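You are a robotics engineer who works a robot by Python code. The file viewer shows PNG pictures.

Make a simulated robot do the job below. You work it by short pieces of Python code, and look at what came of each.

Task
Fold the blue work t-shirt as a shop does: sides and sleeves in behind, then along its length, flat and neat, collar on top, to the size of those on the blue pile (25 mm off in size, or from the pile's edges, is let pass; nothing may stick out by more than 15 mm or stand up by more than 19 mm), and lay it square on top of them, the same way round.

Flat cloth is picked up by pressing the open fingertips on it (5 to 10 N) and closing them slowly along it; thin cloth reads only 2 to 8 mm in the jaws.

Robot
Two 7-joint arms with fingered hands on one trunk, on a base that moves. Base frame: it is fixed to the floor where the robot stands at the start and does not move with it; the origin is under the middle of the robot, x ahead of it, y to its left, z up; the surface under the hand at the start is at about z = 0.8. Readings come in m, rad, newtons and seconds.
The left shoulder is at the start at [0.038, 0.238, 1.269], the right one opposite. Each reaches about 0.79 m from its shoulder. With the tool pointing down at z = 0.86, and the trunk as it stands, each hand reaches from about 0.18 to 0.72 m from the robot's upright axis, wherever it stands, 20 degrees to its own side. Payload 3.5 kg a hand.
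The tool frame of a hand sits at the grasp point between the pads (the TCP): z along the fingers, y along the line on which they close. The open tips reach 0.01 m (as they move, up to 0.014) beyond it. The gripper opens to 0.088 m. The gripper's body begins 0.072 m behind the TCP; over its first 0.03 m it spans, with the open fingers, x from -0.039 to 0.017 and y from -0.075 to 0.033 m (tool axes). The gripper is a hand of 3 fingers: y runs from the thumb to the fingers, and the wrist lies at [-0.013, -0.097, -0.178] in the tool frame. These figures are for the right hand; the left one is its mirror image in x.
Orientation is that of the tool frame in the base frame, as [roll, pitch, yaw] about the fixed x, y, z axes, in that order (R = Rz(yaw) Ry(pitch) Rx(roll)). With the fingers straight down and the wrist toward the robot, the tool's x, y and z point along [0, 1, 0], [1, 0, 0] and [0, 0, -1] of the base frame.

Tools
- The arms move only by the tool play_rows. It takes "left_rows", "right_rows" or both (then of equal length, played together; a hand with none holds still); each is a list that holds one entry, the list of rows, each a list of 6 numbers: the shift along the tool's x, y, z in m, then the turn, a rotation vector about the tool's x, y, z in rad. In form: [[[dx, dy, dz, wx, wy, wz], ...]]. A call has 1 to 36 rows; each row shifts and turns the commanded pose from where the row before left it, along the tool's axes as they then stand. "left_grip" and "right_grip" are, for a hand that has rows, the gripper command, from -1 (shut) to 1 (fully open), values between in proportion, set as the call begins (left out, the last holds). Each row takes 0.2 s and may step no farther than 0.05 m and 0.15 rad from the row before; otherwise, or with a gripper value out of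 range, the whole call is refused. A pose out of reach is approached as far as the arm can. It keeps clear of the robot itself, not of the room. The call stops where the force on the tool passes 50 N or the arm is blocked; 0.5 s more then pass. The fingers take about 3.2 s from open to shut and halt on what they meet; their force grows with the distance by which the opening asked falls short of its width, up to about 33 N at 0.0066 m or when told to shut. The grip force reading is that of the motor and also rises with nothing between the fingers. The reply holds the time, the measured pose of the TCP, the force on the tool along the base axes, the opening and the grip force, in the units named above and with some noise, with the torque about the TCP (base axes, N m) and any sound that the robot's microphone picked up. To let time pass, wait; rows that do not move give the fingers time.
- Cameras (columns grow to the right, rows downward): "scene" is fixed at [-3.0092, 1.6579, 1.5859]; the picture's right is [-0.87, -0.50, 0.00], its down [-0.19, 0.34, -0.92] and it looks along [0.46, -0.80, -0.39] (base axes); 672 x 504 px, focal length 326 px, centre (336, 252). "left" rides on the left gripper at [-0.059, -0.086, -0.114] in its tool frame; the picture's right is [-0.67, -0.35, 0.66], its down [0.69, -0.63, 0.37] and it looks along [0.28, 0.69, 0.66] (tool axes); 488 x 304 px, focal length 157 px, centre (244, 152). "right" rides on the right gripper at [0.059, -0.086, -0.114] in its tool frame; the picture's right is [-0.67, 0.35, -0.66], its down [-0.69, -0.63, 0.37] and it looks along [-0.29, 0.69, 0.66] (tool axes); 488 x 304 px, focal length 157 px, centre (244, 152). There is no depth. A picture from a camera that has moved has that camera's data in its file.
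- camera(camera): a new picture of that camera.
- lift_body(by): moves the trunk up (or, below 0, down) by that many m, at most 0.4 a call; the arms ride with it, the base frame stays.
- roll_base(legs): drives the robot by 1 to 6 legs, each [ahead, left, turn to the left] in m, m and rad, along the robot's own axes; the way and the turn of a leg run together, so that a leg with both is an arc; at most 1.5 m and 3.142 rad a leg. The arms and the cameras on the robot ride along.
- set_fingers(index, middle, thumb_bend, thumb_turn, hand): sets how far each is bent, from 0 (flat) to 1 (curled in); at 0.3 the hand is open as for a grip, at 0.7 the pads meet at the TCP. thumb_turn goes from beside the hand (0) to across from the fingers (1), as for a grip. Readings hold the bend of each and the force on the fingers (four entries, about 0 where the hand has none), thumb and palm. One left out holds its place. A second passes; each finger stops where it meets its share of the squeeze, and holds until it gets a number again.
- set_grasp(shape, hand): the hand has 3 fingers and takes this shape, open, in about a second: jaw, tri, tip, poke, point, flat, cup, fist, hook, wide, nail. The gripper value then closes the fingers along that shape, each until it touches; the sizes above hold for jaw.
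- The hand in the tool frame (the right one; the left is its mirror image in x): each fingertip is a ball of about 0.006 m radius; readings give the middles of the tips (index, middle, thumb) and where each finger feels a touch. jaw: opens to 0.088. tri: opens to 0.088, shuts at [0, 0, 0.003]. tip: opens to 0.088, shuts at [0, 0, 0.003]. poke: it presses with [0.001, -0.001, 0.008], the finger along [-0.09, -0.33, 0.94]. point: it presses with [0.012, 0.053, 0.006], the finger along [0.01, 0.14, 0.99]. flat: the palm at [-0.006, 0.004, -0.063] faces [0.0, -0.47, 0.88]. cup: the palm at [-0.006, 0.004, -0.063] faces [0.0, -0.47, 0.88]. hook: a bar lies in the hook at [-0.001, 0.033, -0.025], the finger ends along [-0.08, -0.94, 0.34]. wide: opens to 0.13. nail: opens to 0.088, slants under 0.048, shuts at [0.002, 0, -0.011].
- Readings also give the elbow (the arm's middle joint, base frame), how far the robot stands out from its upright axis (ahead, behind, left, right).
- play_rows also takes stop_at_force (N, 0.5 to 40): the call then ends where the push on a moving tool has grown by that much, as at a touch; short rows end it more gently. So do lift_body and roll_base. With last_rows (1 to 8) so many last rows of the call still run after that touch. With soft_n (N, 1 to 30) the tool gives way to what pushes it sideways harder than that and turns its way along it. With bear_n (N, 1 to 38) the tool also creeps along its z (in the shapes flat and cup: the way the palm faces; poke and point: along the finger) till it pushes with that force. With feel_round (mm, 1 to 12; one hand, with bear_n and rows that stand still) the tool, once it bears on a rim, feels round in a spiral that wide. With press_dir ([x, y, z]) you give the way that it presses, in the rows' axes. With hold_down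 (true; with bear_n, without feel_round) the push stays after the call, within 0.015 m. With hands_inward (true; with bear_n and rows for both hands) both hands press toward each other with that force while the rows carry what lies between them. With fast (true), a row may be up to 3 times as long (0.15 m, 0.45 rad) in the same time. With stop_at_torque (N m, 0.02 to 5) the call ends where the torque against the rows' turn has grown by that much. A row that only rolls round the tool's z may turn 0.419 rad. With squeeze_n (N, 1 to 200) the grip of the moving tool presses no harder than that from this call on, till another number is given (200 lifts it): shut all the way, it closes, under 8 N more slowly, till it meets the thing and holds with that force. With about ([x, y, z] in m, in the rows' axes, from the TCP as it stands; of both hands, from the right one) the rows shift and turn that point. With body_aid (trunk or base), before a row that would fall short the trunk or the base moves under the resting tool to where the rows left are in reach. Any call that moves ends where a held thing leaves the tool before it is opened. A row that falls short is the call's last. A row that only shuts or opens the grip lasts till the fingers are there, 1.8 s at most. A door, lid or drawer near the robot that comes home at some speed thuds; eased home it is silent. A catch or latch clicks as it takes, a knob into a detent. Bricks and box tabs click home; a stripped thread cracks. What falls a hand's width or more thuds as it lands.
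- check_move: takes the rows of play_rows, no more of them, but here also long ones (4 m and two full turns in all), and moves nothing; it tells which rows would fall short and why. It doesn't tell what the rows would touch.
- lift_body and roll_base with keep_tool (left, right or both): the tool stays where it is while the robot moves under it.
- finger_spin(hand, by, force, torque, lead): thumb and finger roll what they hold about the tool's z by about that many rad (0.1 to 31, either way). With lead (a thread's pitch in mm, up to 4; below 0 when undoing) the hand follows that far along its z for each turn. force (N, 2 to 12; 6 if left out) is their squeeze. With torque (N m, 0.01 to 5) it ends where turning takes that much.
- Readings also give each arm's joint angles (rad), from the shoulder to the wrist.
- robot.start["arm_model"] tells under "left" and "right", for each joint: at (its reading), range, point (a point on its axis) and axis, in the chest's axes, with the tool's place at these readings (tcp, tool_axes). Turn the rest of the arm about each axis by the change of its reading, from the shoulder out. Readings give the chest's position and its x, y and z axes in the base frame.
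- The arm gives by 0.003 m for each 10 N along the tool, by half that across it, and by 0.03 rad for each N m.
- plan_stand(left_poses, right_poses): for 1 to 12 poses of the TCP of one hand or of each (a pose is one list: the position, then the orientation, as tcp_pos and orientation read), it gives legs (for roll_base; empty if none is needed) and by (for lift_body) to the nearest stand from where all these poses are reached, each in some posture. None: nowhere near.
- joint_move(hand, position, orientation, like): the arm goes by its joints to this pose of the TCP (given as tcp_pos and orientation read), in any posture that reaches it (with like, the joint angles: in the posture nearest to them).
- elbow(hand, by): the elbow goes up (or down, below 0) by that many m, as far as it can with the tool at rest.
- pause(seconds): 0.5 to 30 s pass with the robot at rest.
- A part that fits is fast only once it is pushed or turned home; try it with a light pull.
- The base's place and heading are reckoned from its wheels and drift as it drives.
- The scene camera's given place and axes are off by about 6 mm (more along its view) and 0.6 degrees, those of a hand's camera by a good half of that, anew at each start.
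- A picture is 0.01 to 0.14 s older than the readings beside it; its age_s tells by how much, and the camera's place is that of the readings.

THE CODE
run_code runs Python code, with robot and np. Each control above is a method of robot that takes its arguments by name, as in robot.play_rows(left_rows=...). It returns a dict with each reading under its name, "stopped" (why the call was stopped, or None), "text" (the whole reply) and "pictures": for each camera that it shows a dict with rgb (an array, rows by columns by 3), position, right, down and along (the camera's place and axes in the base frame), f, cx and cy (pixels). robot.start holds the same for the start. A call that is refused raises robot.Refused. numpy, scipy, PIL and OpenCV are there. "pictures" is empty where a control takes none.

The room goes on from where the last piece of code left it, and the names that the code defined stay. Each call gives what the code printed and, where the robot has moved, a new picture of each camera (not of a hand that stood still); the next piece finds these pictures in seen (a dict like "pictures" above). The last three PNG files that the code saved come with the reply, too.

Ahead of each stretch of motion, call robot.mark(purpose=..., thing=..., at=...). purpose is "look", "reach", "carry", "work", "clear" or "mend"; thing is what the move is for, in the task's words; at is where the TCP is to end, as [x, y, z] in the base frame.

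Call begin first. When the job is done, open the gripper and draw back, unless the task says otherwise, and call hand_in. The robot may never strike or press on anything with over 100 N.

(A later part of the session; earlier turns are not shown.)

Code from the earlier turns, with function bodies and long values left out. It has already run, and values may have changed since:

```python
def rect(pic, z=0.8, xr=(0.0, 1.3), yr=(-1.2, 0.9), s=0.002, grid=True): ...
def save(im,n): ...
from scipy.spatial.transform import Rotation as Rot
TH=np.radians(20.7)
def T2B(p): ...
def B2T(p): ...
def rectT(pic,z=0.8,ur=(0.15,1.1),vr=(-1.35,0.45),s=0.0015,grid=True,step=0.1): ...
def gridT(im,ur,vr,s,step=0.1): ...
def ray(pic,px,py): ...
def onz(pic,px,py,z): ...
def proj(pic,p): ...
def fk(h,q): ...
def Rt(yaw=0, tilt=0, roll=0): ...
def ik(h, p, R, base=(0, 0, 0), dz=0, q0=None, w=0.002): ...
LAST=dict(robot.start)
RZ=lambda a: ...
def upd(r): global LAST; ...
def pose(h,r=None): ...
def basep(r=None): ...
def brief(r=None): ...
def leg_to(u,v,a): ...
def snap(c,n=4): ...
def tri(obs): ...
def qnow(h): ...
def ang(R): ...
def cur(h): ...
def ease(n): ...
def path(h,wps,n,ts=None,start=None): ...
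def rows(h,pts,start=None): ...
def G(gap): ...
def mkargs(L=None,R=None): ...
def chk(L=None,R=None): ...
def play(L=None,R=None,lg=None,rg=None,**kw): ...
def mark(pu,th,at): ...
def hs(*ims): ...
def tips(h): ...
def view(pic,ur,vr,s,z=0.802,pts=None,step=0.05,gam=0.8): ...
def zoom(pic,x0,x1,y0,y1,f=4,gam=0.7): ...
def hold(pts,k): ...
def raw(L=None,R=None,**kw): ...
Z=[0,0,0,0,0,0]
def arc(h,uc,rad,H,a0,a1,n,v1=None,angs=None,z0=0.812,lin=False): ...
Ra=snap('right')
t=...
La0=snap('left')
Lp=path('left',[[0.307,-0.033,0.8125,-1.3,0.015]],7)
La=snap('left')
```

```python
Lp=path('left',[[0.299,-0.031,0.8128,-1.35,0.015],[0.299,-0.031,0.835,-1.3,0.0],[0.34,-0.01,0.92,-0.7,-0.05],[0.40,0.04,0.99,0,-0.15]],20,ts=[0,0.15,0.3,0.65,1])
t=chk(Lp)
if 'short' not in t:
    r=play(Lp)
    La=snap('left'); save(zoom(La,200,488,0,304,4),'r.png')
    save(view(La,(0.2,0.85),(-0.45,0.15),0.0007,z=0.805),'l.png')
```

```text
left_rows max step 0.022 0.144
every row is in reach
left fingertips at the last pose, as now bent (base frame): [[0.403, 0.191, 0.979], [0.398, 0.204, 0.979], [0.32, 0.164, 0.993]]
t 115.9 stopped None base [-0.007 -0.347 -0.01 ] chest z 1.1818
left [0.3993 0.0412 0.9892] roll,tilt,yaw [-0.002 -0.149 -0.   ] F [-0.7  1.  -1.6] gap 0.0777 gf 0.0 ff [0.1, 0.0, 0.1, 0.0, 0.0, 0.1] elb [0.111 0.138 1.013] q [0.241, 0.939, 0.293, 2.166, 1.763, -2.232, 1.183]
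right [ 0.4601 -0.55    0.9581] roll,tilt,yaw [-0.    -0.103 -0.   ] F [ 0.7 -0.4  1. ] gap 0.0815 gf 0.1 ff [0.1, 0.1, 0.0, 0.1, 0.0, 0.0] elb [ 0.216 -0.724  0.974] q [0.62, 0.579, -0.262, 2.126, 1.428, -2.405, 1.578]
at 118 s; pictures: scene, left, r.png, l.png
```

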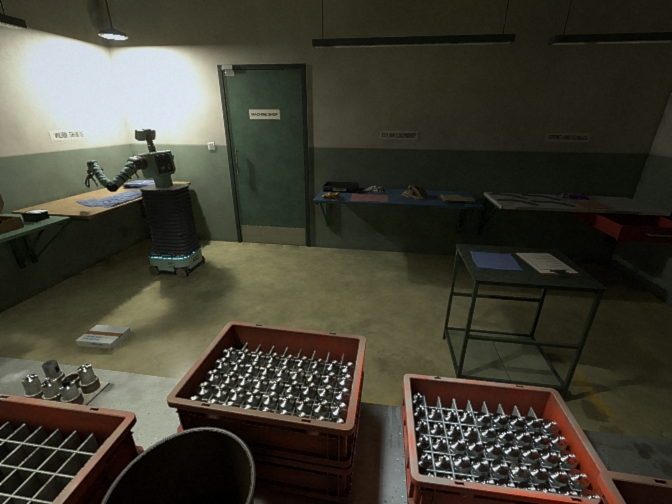

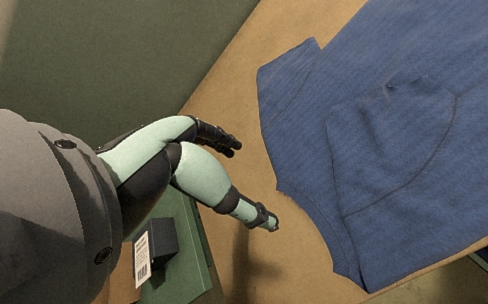

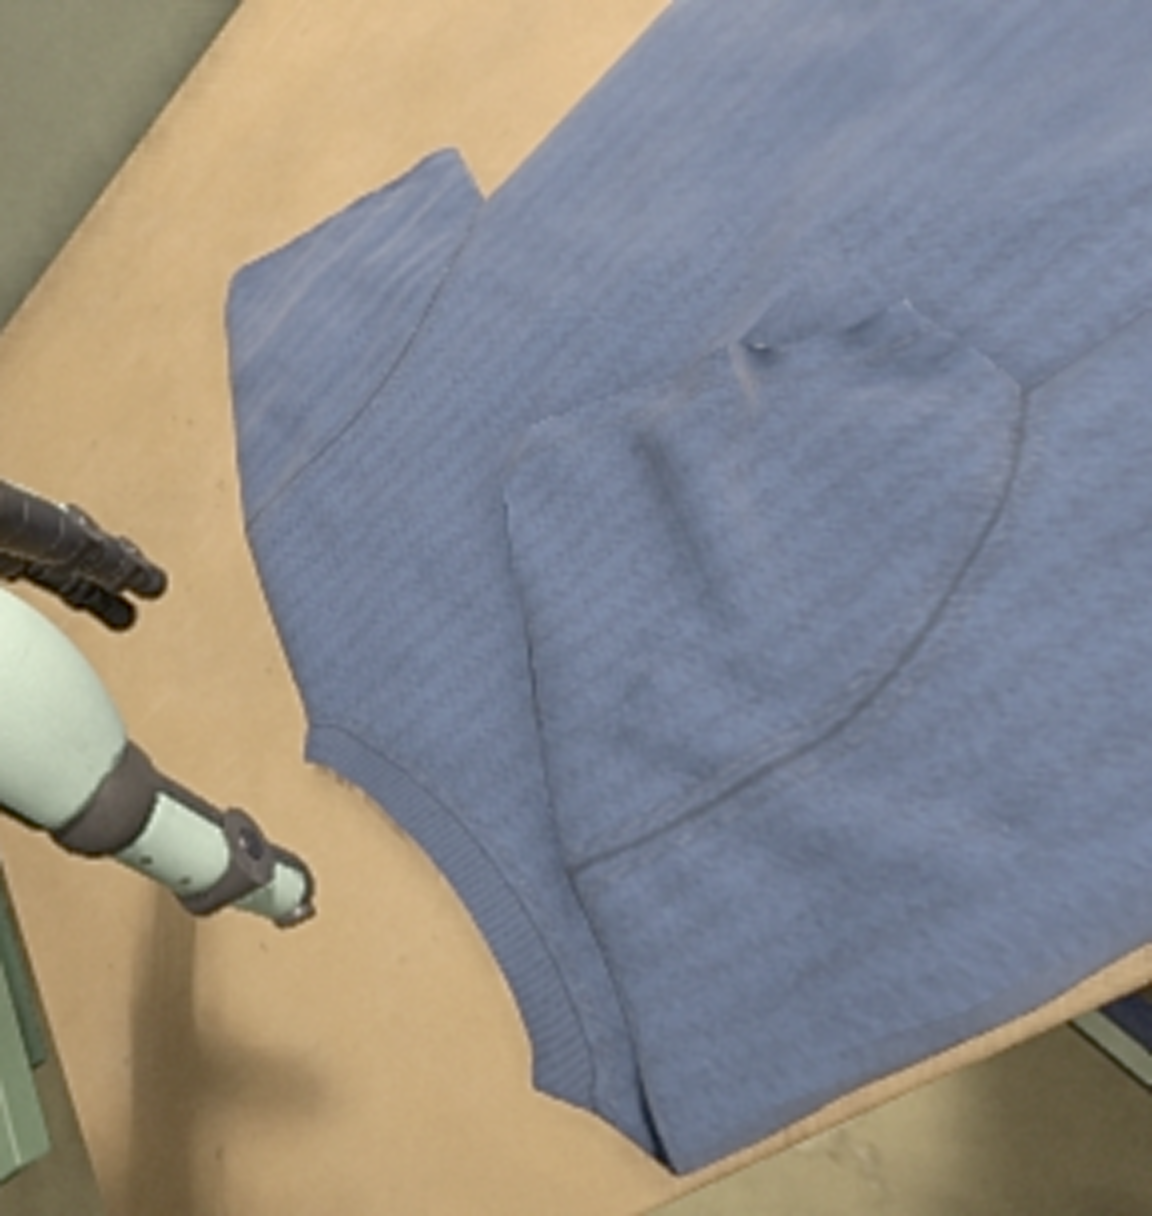

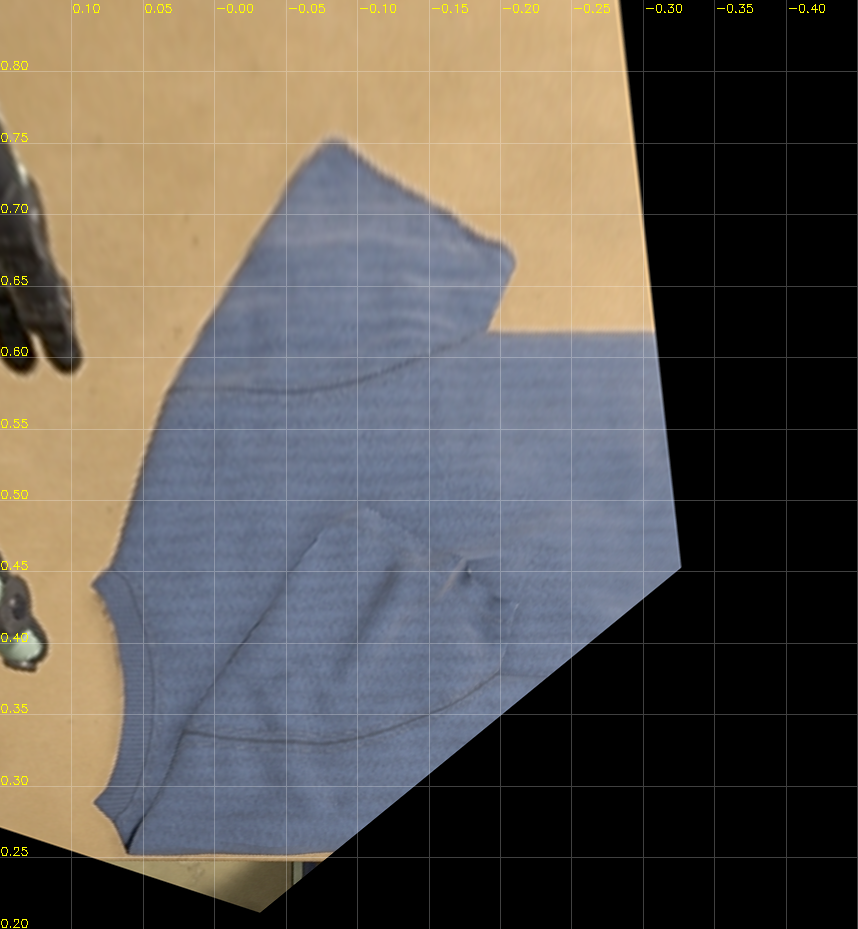

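```python
def tob(w):
    return [float(x) for x in T2B(np.array(w[:3],float))]+[float(x) for x in Rot.from_matrix(RZ(TH)@Rt(*(list(w[3:])+[0]*(6-len(w))))).as_euler('xyz')]
for tl in [0,0.08,0.15]:
    Lp=path('left',[[0.6,-0.05,0.92,0,0],[0.726,-0.083,0.84,0,tl],[0.726,-0.083,0.81,0,tl]],16)
    print(tl); chk(Lp)
print(robot.plan_stand(left_poses=[tob([0.726,-0.083,0.81,0,0.05]),tob([0.315,-0.083,0.82,0,-0.1])],right_poses=[tob([0.59,-0.59,0.81]),tob([0.43,-0.59,0.82])])['text'])
Sx=snap('scene',8)
save(zoom(Sx,100,220,110,290,6,0.6),'r.png')
save(view(La,(0.6,0.8),(-0.25,0.05),0.0004,z=0.803,step=0.025),'l.png')
```

```text
0
left_rows max step 0.041 0.023
left hand would fall short: row 14, 15, 16 (row 14: the arm is stretched; short by 0.009 m and 0.0 rad; the last pose is in reach with the trunk moved by -0.1 m; with body_aid the robot looks for a place from which the rows are in reach)
left fingertips at the last pose, as now bent (base frame): [[0.753, 0.191, 0.807], [0.749, 0.204, 0.807], [0.666, 0.163, 0.808]]
0.08
left_rows max step 0.039 0.023
left hand would fall short: row 16 (row 16: the arm is stretched; short by 0.012 m and 0.0 rad; the last pose is in reach with the trunk moved by -0.1 m; with body_aid the robot looks for a place from which the rows are in reach)
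left fingertips at the last pose, as now bent (base frame): [[0.753, 0.191, 0.811], [0.749, 0.204, 0.811], [0.666, 0.163, 0.805]]
0.15
left_rows max step 0.039 0.041
every row is in reach
left fingertips at the last pose, as now bent (base frame): [[0.753, 0.191, 0.814], [0.748, 0.204, 0.814], [0.666, 0.164, 0.801]]
legs: [[0.075, -0.15, 0.0], [0.0, 0.0, -0.262]]
by: -0.1
at 126 s; pictures: scene, r.png, l.png
```

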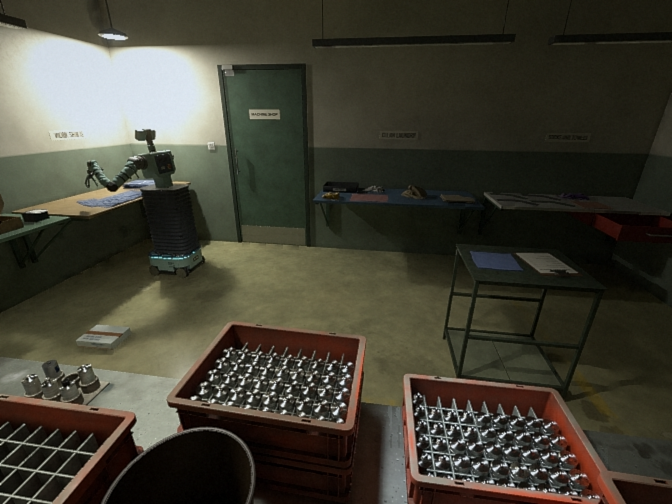

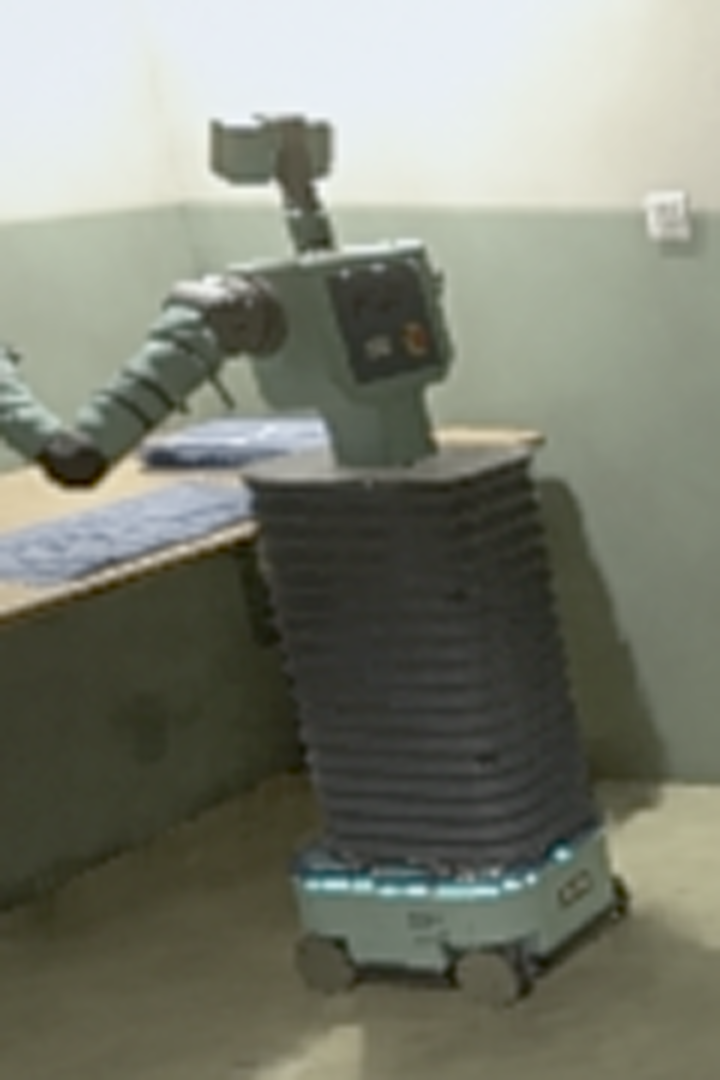

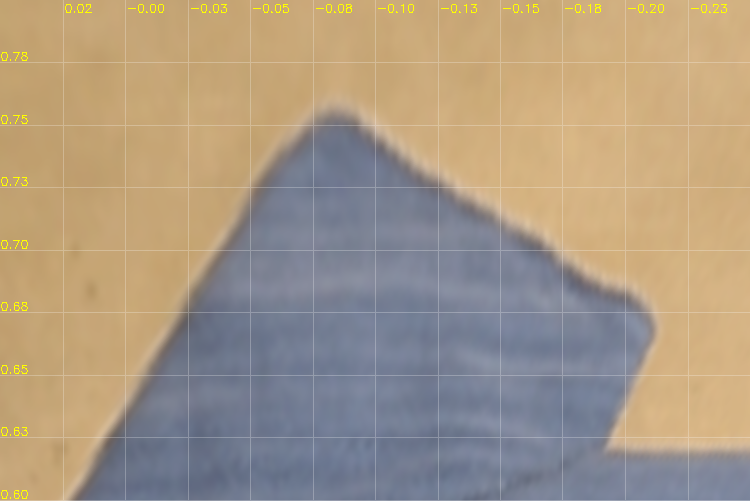

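```python
mark('reach','far sleeve and hem of the blue work t-shirt',[0.726,-0.083,0.81])
upd(robot.roll_base(legs=[[0.026,0,0]])); brief()
Lp=path('left',[[0.60,-0.04,0.93,0,0],[0.715,-0.083,0.85,0,0.06],[0.724,-0.083,0.828,0,0.06]],14)
Rp=path('right',[[0.55,-0.575,0.9,0,-0.03],[0.585,-0.588,0.845,0,0],[0.587,-0.589,0.828,0,0]],14)
t=chk(np.vstack([Lp,[[0.728,-0.083,0.809,0,0.04,0]]]),hold(Rp,1))
if 'short' not in t:
    r=play(Lp,Rp,lg=0.026,rg=0.026); print(tips('left').round(4),tips('right').round(4))
    La=snap('left'); Ra=snap('right')
    save(hs(view(La,(0.62,0.82),(-0.23,0.02),0.0004,z=0.802,pts=tips('left'),step=0.025),view(Ra,(0.48,0.68),(-0.7,-0.45),0.0004,z=0.802,pts=tips('right'),step=0.025)),'l.png')
```

```text
t 128.6 stopped None base [ 0.018 -0.344 -0.01 ] chest z 1.1818
left [0.4266 0.0415 0.9886] roll,tilt,yaw [-0.003 -0.151  0.   ] F [-1.2 -0.4 -0.4] gap 0.0777 gf 0.0 ff [0.0, 0.0, 0.0, 0.0, 0.0, 0.1] elb [0.136 0.138 1.013] q [0.239, 0.939, 0.295, 2.166, 1.763, -2.232, 1.182]
right [ 0.4873 -0.5501  0.9574] roll,tilt,yaw [-0.    -0.105 -0.   ] F [1.  0.3 2.2] gap 0.0815 gf 0.0 ff [0.0, 0.0, 0.0, 0.0, 0.1, 0.1] elb [ 0.242 -0.724  0.974] q [0.62, 0.581, -0.262, 2.128, 1.428, -2.405, 1.578]
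left_rows max step 0.037 0.024
right_rows max step 0.017 0.012
every row is in reach
left fingertips at the last pose, as now bent (base frame): [[0.755, 0.191, 0.81], [0.75, 0.204, 0.81], [0.667, 0.163, 0.807]]
right fingertips at the last pose, as now bent (base frame): [[0.801, -0.322, 0.827], [0.806, -0.335, 0.825], [0.709, -0.362, 0.828]]
t 132.5 stopped None base [ 0.018 -0.344 -0.01 ] chest z 1.1817
left [ 0.7233 -0.0841  0.8294] roll,tilt,yaw [ 0.005  0.058 -0.005] F [-0.5  1.3  0.6] gap 0.0258 gf 0.1 ff [0.0, 0.0, 0.0, 0.0, 0.0, 0.0] elb [ 0.328 -0.044  1.024] q [0.962, 0.401, -0.244, 0.794, 0.702, -1.044, 0.466]
right [ 0.5856 -0.5902  0.8284] roll,tilt,yaw [-0.002  0.002  0.002] F [ 0.4 -0.5  1.7] gap 0.027 gf 0.2 ff [0.0, 0.0, 0.1, 0.0, 0.0, 0.0] elb [ 0.226 -0.715  0.956] q [0.557, 0.538, -0.33, 1.607, 0.801, -1.489, 0.913]
[[ 0.7424 -0.09    0.8268]
 [ 0.7418 -0.0745  0.8277]
 [ 0.7038 -0.0837  0.8268]] [[ 0.6044 -0.5856  0.8254]
 [ 0.6045 -0.599   0.8257]
 [ 0.5665 -0.59    0.8263]]
at 133 s; pictures: scene, right, left, l.png
```

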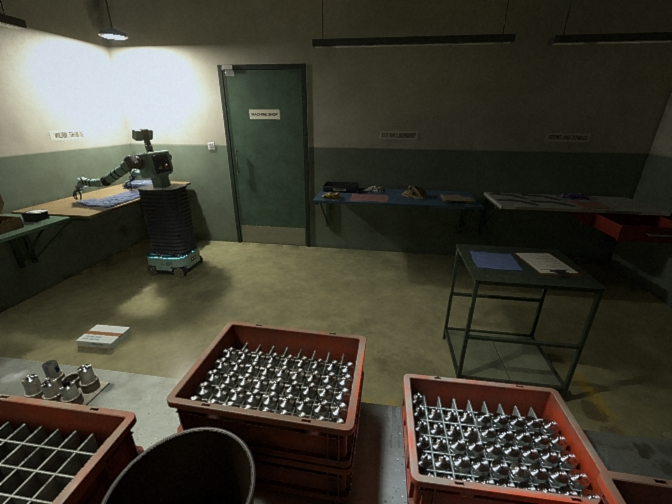

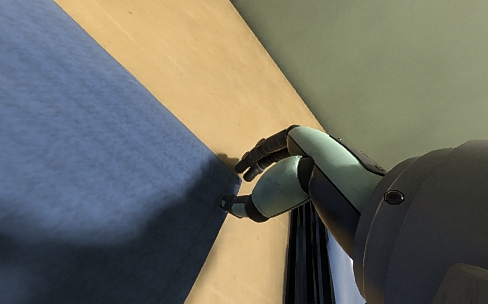

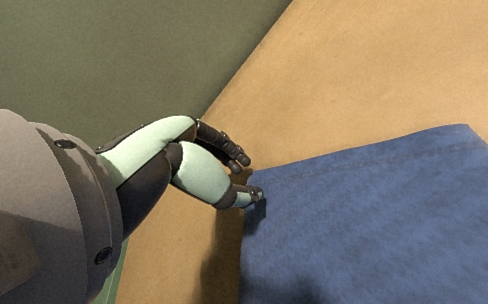

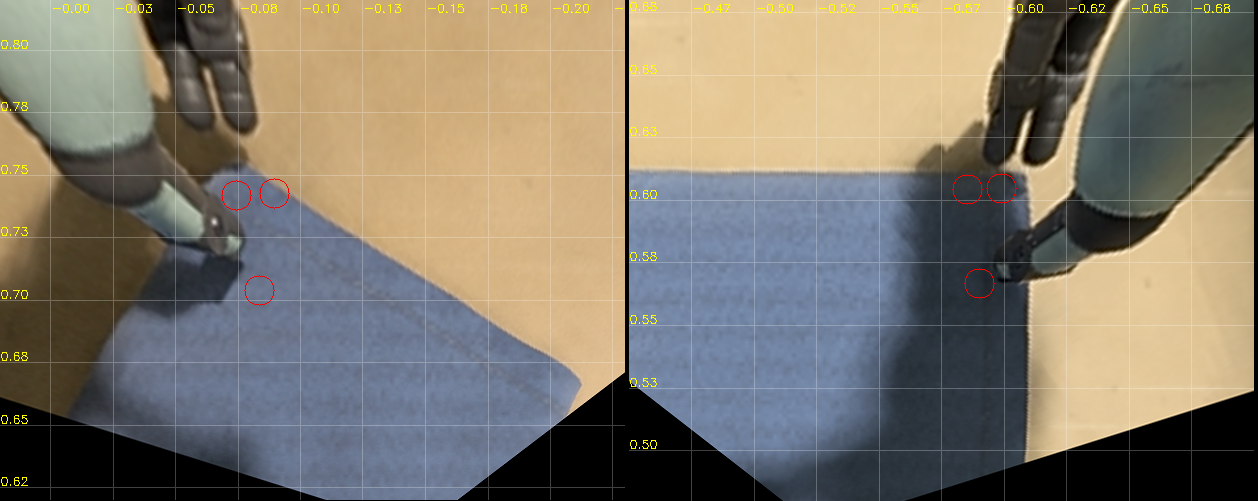

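```python
Lp=path('left',[[0.725,-0.079,0.8125,0,0.03]],4); Rp=path('right',[[0.5895,-0.590,0.8125,0,0]],4)
r=play(Lp,Rp)
rw=[[0,0,0.0012,0,0,0]]*2+[Z]*4
r=raw(rw,rw,bear_n=7); print(tips('left').round(4),tips('right').round(4))
fl,fr=r['left_wrist_force'][2],r['right_wrist_force'][2]
if fl>4.5 and fr>4.5:
    rw=[[0,-0.0022,0,0,0,0]]*5+[Z]*3
    r=raw(rw,rw,left_grip=-1,right_grip=-1,bear_n=7)
save(hs(zoom(snap('left'),190,330,110,260,5),zoom(snap('right'),170,310,110,260,5)),'r.png')
```

```text
t 133.8 stopped None base [ 0.018 -0.344 -0.01 ] chest z 1.1818
left [ 0.7258 -0.0787  0.8121] roll,tilt,yaw [-0.007  0.034  0.002] F [-2.3  0.8 -0.9] gap 0.0258 gf 0.1 ff [0.0, 0.1, 0.1, 0.0, 0.0, 0.0] elb [ 0.336 -0.052  1.034] q [1.011, 0.386, -0.248, 0.641, 0.719, -0.96, 0.391]
right [ 0.5894 -0.5897  0.813 ] roll,tilt,yaw [-0.002  0.002  0.002] F [0.  1.7 2.3] gap 0.027 gf 0.1 ff [0.0, 0.0, 0.0, 0.0, 0.1, 0.0] elb [ 0.226 -0.712  0.954] q [0.557, 0.525, -0.346, 1.555, 0.768, -1.424, 0.887]
t 135.8 stopped None base [ 0.018 -0.344 -0.01 ] chest z 1.1818
left [ 0.7258 -0.0789  0.8112] roll,tilt,yaw [-0.005  0.03   0.002] F [-2.4  1.1  8.1] gap 0.0252 gf 0.1 ff [0.0, 0.0, 0.0, 0.0, 0.0, 0.0] elb [ 0.339 -0.056  1.038] q [1.028, 0.38, -0.248, 0.599, 0.723, -0.941, 0.37]
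right [ 0.5888 -0.5895  0.8098] roll,tilt,yaw [-0.002  0.004 -0.   ] F [0.1 0.7 5.7] gap 0.0209 gf 3.0 ff [0.1, 0.0, 0.0, 0.0, 0.0, 0.0] elb [ 0.226 -0.711  0.954] q [0.559, 0.522, -0.351, 1.543, 0.757, -1.41, 0.881]
[[ 0.7449 -0.0847  0.8081]
 [ 0.7442 -0.0692  0.8089]
 [ 0.7074 -0.0788  0.8074]] [[ 0.6016 -0.5843  0.807 ]
 [ 0.6038 -0.5985  0.8081]
 [ 0.5799 -0.589   0.8096]]
t 138.2 stopped None base [ 0.018 -0.344 -0.01 ] chest z 1.1818
left [ 0.7142 -0.0798  0.8102] roll,tilt,yaw [-0.005  0.035  0.002] F [-2.   1.1  6.6] gap 0.0 gf 33.5 ff [0.1, 0.3, 0.0, 0.0, 0.1, 0.0] elb [ 0.325 -0.044  1.02 ] q [0.949, 0.396, -0.243, 0.752, 0.71, -1.011, 0.44]
right [ 0.5783 -0.5898  0.8104] roll,tilt,yaw [ 0.     0.007 -0.   ] F [ 1.7 -0.1  9.3] gap 0.0046 gf 33.1 ff [0.1, 0.0, 0.0, 0.0, 0.0, 0.0] elb [ 0.217 -0.715  0.95 ] q [0.525, 0.529, -0.346, 1.595, 0.756, -1.428, 0.899]
at 139 s; pictures: scene, right, left, r.png
```

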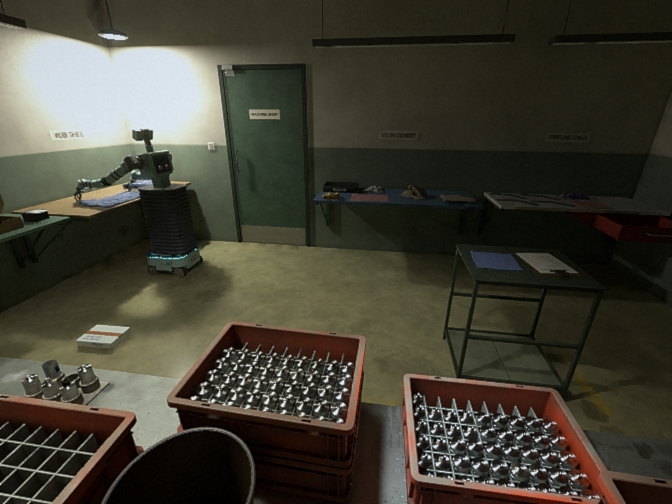

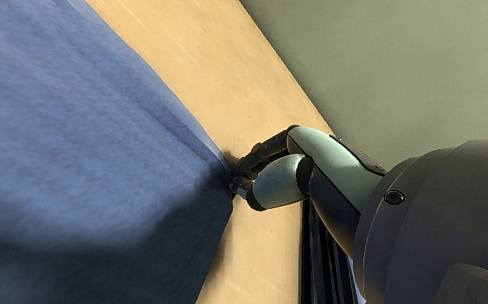

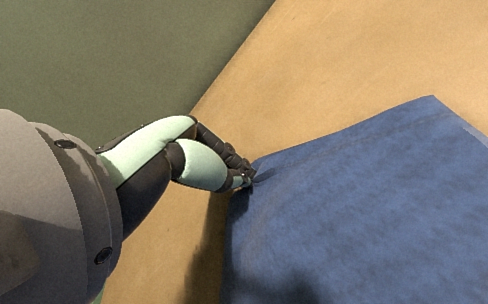

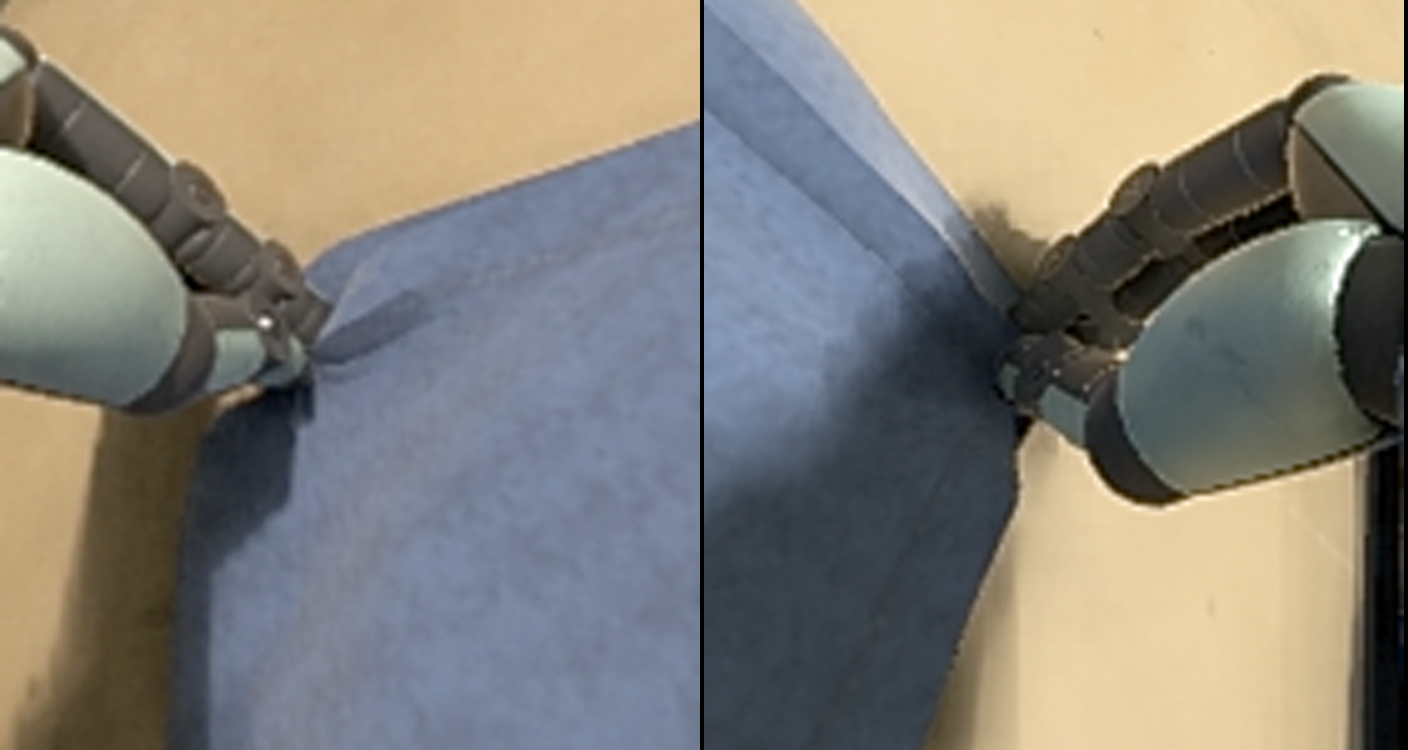

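```python
Lp=path('left',[[0.69,-0.080,0.87,0,0.05],[0.62,-0.080,0.945,0,0.1],[0.527,-0.080,0.985,0,0.2]],12)
Rp=path('right',[[0.570,-0.591,0.832,0,0.06],[0.549,-0.592,0.852,0,0.15],[0.52,-0.592,0.862,0,0.25]],12)
t=chk(Lp,Rp)
if 'short' not in t:
    mark('work','far side and sleeve of the blue work t-shirt',[0.345,-0.08,0.825])
    r=play(Lp,Rp)
    save(hs(zoom(snap('left'),170,488,0,304,3),zoom(snap('right'),0,320,0,304,3)),'r.png')
```

```text
left_rows max step 0.032 0.024
right_rows max step 0.01 0.03
every row is in reach
left fingertips at the last pose, as now bent (base frame): [[0.52, 0.107, 0.979], [0.521, 0.123, 0.978], [0.518, 0.114, 0.979]]
right fingertips at the last pose, as now bent (base frame): [[0.703, -0.361, 0.859], [0.703, -0.373, 0.859], [0.693, -0.367, 0.859]]
t 141.4 stopped None base [ 0.018 -0.344 -0.01 ] chest z 1.1818
left [ 0.5264 -0.0794  0.9815] roll,tilt,yaw [0.002 0.199 0.001] F [-0.8  0.2 -0.1] gap 0.0 gf 32.8 ff [0.0, 0.1, 0.0, 0.0, 0.1, 0.1] elb [0.206 0.029 0.945] q [0.459, 0.52, 0.005, 2.162, 1.012, -1.983, 1.031]
right [ 0.5203 -0.5915  0.86  ] roll,tilt,yaw [ 0.     0.243 -0.   ] F [-0.1  1.8  1.1] gap 0.0038 gf 33.0 ff [0.0, 0.1, 0.0, 0.0, 0.1, 0.0] elb [ 0.142 -0.741  0.931] q [0.269, 0.586, -0.288, 2.03, 0.571, -1.395, 0.988]
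at 142 s; pictures: scene, right, left, r.png
```

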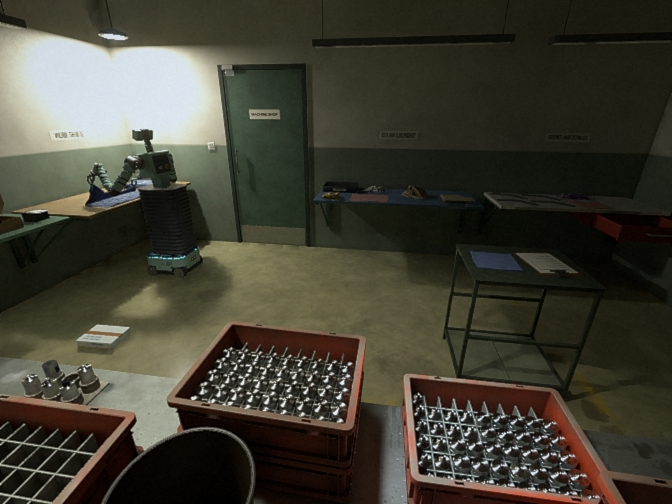

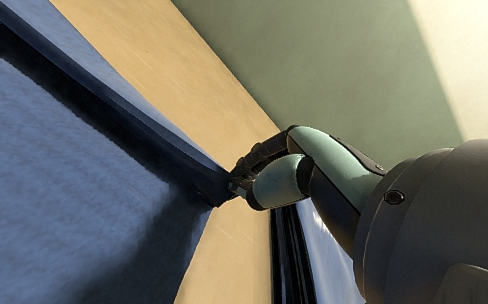

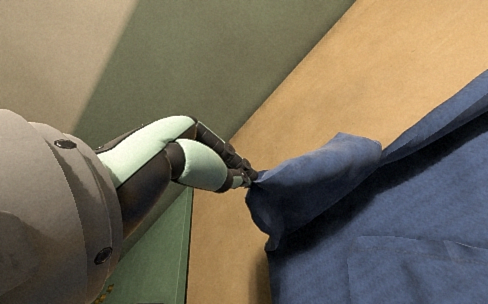

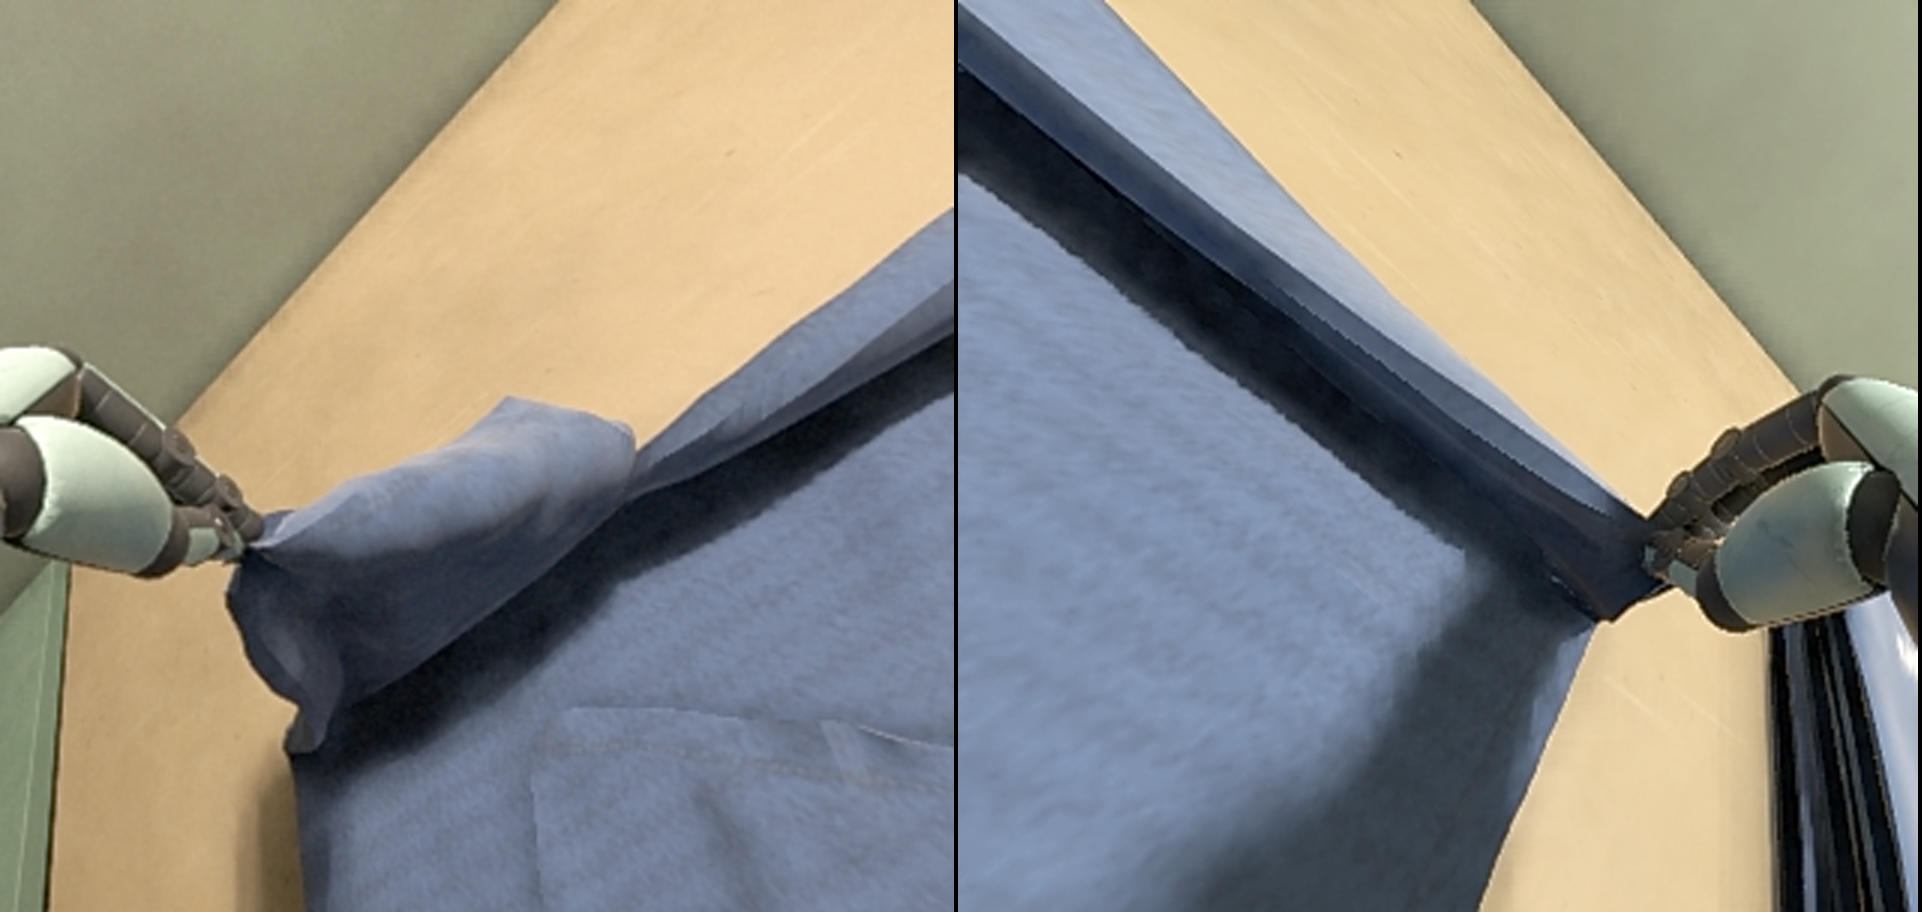

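```python
Lp=path('left',[[0.45,-0.080,0.96,-0.1,0.1],[0.385,-0.080,0.895,-0.2,-0.03],[0.358,-0.080,0.838,-0.25,-0.03]],12)
Rp=path('right',[[0.497,-0.592,0.857,0,0.3],[0.477,-0.592,0.842,0,0.35],[0.467,-0.592,0.826,0,0.35]],12)
t=chk(Lp,Rp)
if 'short' not in t:
    r=play(Lp,Rp)
    La=snap('left'); Ra=snap('right')
    save(hs(zoom(La,170,488,0,304,3),zoom(Ra,0,320,0,304,3)),'r.png')
    save(hs(view(La,(0.2,0.62),(-0.35,0.15),0.0007,z=0.806),view(Ra,(0.2,0.62),(-0.7,-0.3),0.0007,z=0.806)),'l.png')
```

```text
left_rows max step 0.027 0.055
right_rows max step 0.008 0.019
every row is in reach
left fingertips at the last pose, as now bent (base frame): [[0.361, 0.047, 0.835], [0.366, 0.062, 0.833], [0.361, 0.055, 0.835]]
right fingertips at the last pose, as now bent (base frame): [[0.652, -0.38, 0.826], [0.653, -0.392, 0.826], [0.643, -0.386, 0.825]]
t 145.0 stopped None base [ 0.018 -0.344 -0.01 ] chest z 1.182
left [ 0.3578 -0.0806  0.8373] roll,tilt,yaw [-0.002 -0.028 -0.251] F [-0.6  0.9  0.4] gap 0.0 gf 33.0 ff [0.0, 0.0, 0.1, 0.1, 0.0, 0.0] elb [0.015 0.034 0.915] q [-0.157, 0.48, -0.007, 2.381, 0.986, -1.696, 0.611]
right [ 0.4667 -0.5921  0.8256] roll,tilt,yaw [-0.     0.351  0.002] F [1.1 2.3 1.2] gap 0.0038 gf 33.4 ff [0.0, 0.0, 0.0, 0.1, 0.1, 0.0] elb [ 0.067 -0.746  0.922] q [0.024, 0.59, -0.335, 2.129, 0.257, -1.127, 1.002]
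at 148 s; pictures: scene, right, left, r.png, l.png
```

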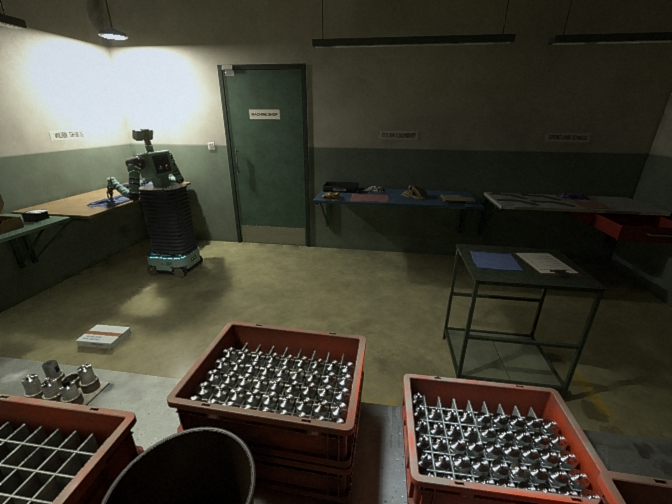

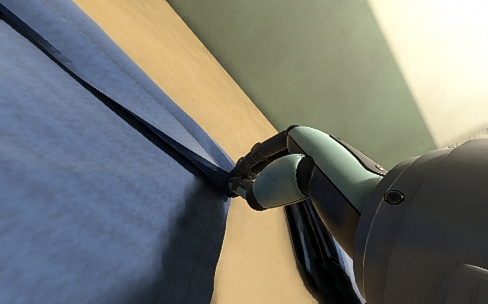

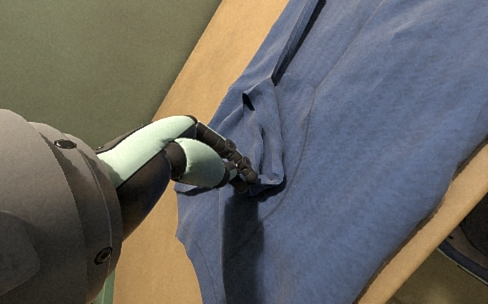

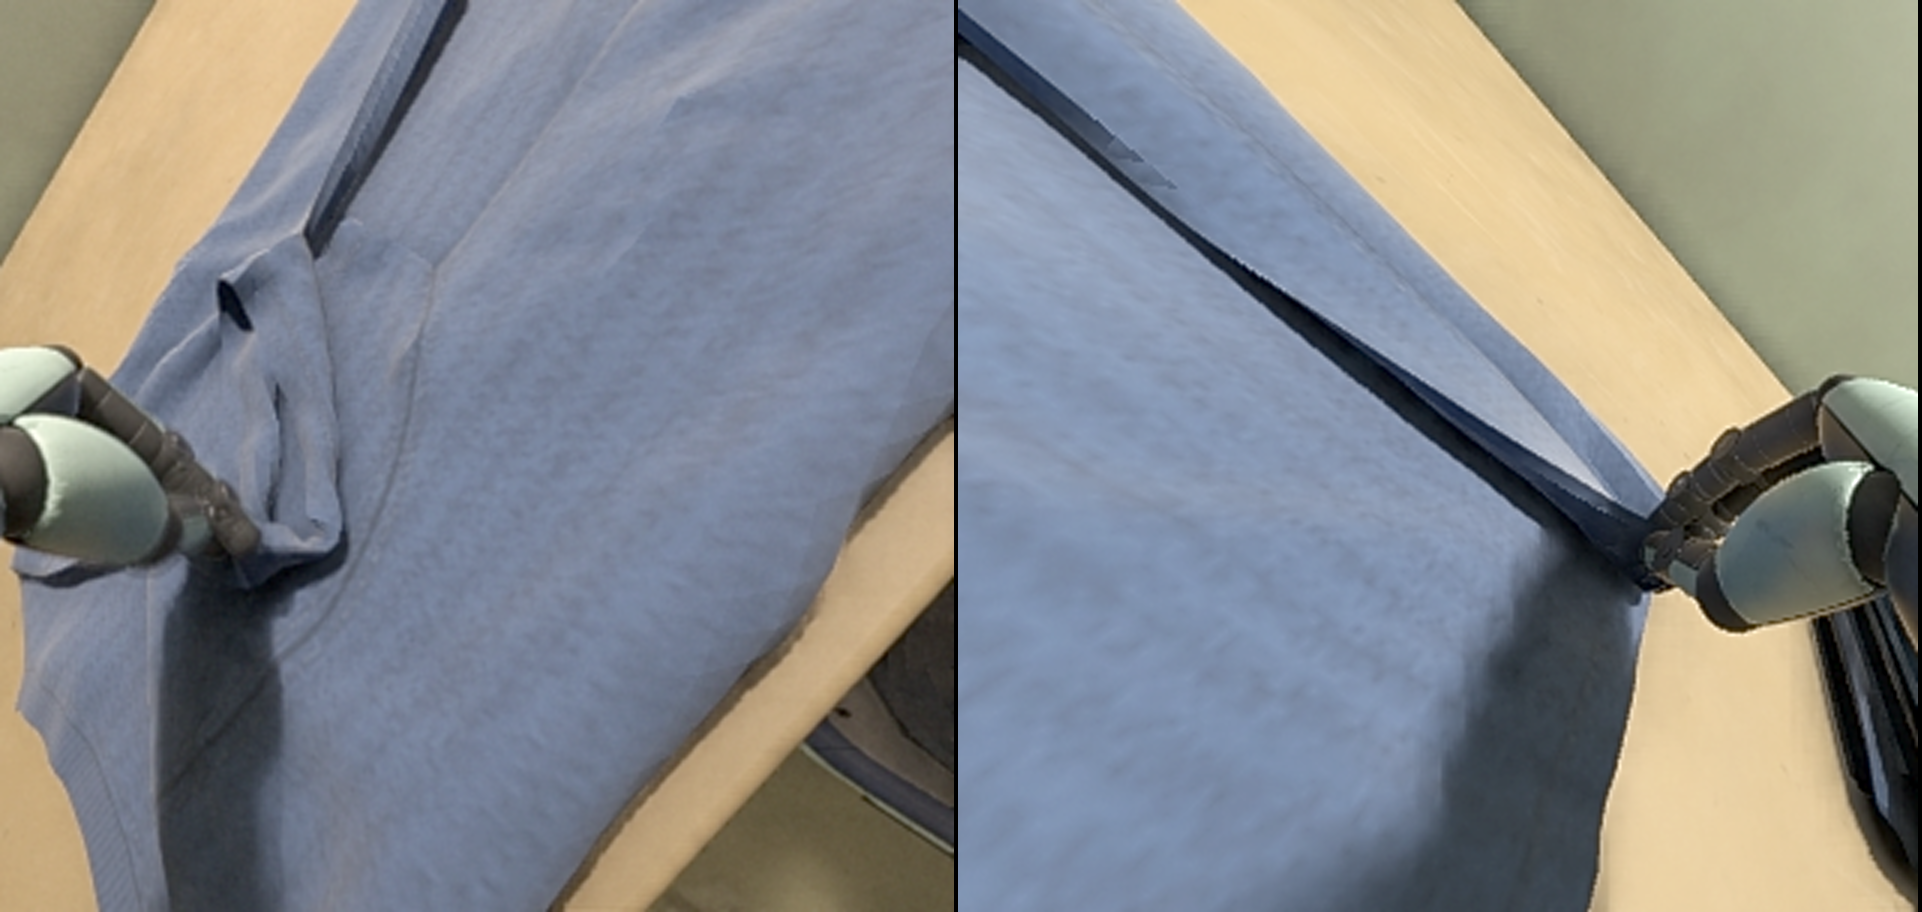

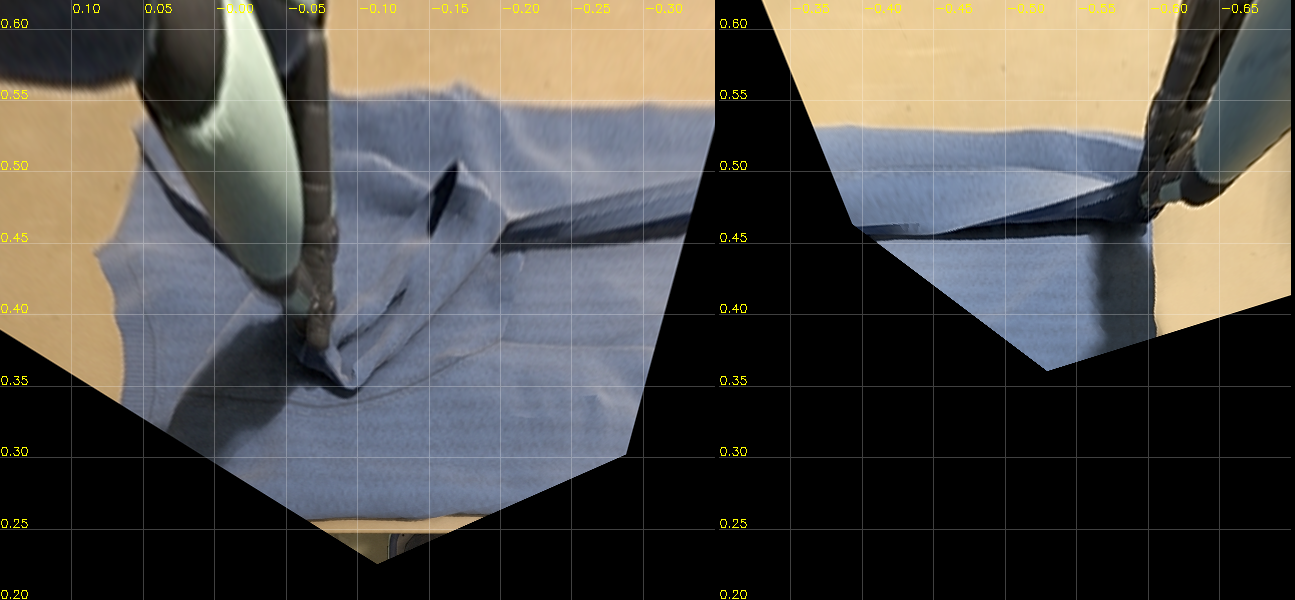

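```python
print(LAST['left_fingertips'],LAST['left_bend'],LAST['right_fingertips'],LAST['right_bend'])
La=snap('left',8)
save(zoom(La,190,310,60,220,8,0.6),'r.png')
r=robot.camera(camera='left'); print(r['text'][:900])
```

```text
[[-0.0033, -0.0089, -0.0004], [0.0093, 0.0035, 0.0036], [0.002, 0.0045, -0.0011]] [0.74, 0.7, 0.7, 1.0] [[0.0057, 0.0084, 0.003], [-0.0059, 0.0045, 0.0017], [0.0026, -0.0016, -0.0001]] [0.69, 0.71, 0.69, 1.0]
taken
at 148 s; pictures: r.png
```

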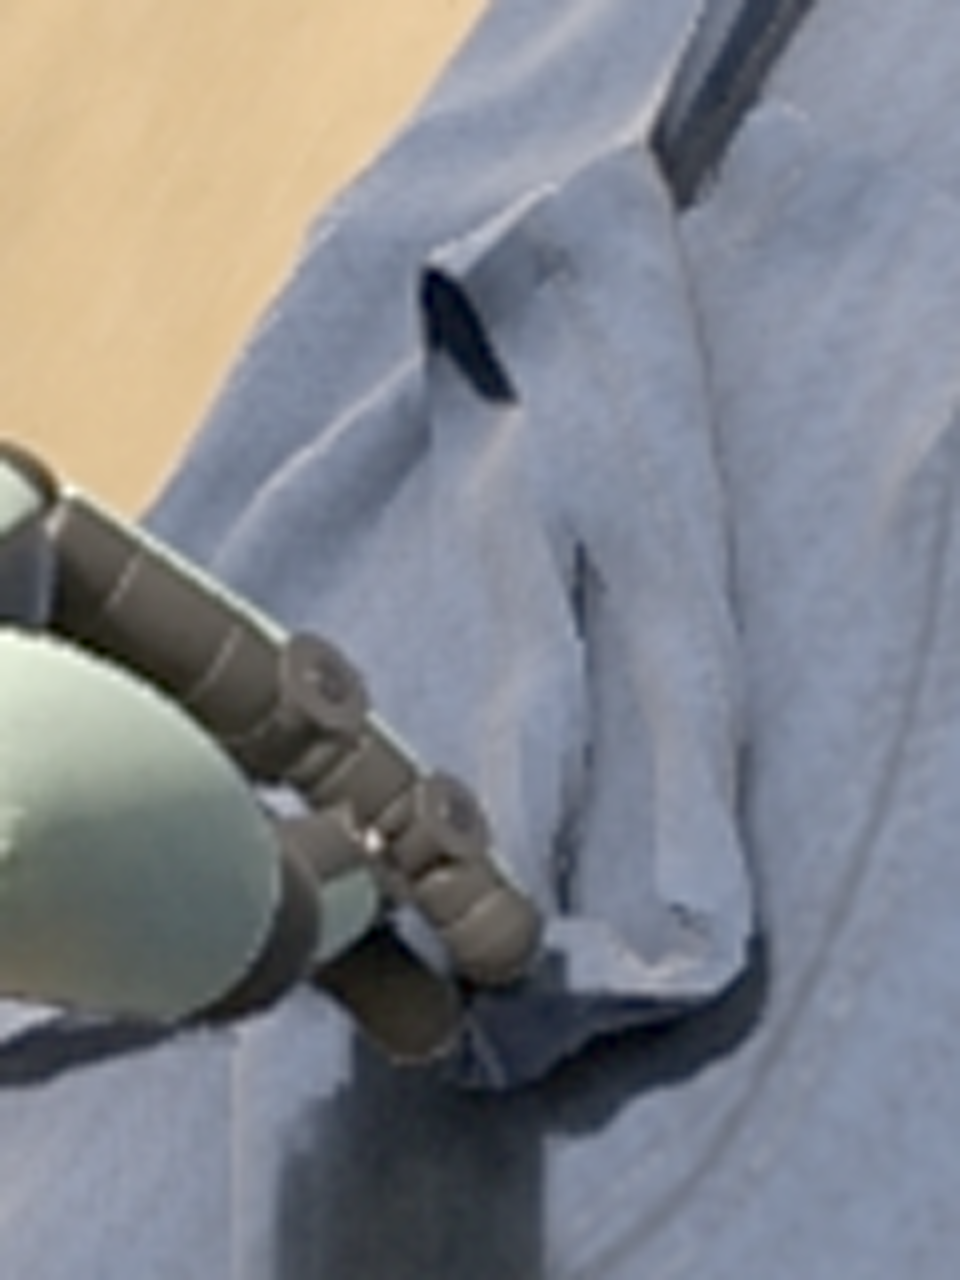

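```python
c=cur('left')
Lp=path('left',[[0.365,-0.08,0.865,-0.3,-0.05],[0.385,-0.07,0.90,-0.5,-0.05],[0.40,-0.07,0.905,-0.6,-0.05]],15)
R1_=path('right',[[0.466,-0.592,0.8195,0,0.25]],3)
Rp=np.vstack([R1_,path('right',[[0.44,-0.592,0.819,0,0.05],[0.405,-0.592,0.820,0,-0.05],[0.385,-0.585,0.87,0,-0.15],[0.385,-0.575,0.91,0,-0.25]],12,start=R1_[-1],ts=[0,0.25,0.5,0.8,1])])
t=chk(Lp,Rp)
if 'short' not in t:
    mark('clear','far side of the blue work t-shirt',[0.385,-0.575,0.91])
    r=play(Lp,Rp,lg=0.075,rg=0.016); print(r['left_fingertips'])
    La=snap('left'); Ra=snap('right')
    save(hs(zoom(La,170,488,0,304,3),zoom(Ra,0,320,0,304,3)),'r.png')
    save(hs(view(La,(0.2,0.62),(-0.4,0.15),0.0007,z=0.808),view(Ra,(0.2,0.62),(-0.7,-0.25),0.0007,z=0.808)),'l.png')
```

```text
left_rows max step 0.008 0.04
right_rows max step 0.024 0.063
every row is in reach
left fingertips at the last pose, as now bent (base frame): [[0.393, 0.073, 0.906], [0.396, 0.087, 0.907], [0.414, 0.075, 0.909]]
right fingertips at the last pose, as now bent (base frame): [[0.568, -0.394, 0.905], [0.57, -0.406, 0.907], [0.561, -0.399, 0.911]]
t 151.8 stopped None base [ 0.018 -0.344 -0.01 ] chest z 1.1818
left [ 0.3997 -0.0701  0.9053] roll,tilt,yaw [ 0.003 -0.055 -0.599] F [-2.1  0.1 -1.9] gap 0.0757 gf 0.0 ff [0.1, 0.0, 0.0, 0.1, 0.0, 0.0] elb [0.102 0.089 0.95 ] q [0.112, 0.7, 0.087, 2.283, 1.527, -1.888, 0.518]
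right [ 0.3851 -0.5746  0.9103] roll,tilt,yaw [ 0.003 -0.252 -0.   ] F [-1.4 -0.6  1.3] gap 0.0157 gf 0.1 ff [0.0, 0.0, 0.0, 0.0, 0.1, 0.1] elb [ 0.166 -0.767  0.958] q [0.354, 0.698, -0.255, 2.363, 1.583, -2.464, 1.719]
[[-0.0047, 0.0434, 0.0042], [0.0087, 0.0435, 0.0038], [0.0004, -0.0441, 0.0029]]
at 152 s; pictures: scene, right, left, r.png, l.png
```

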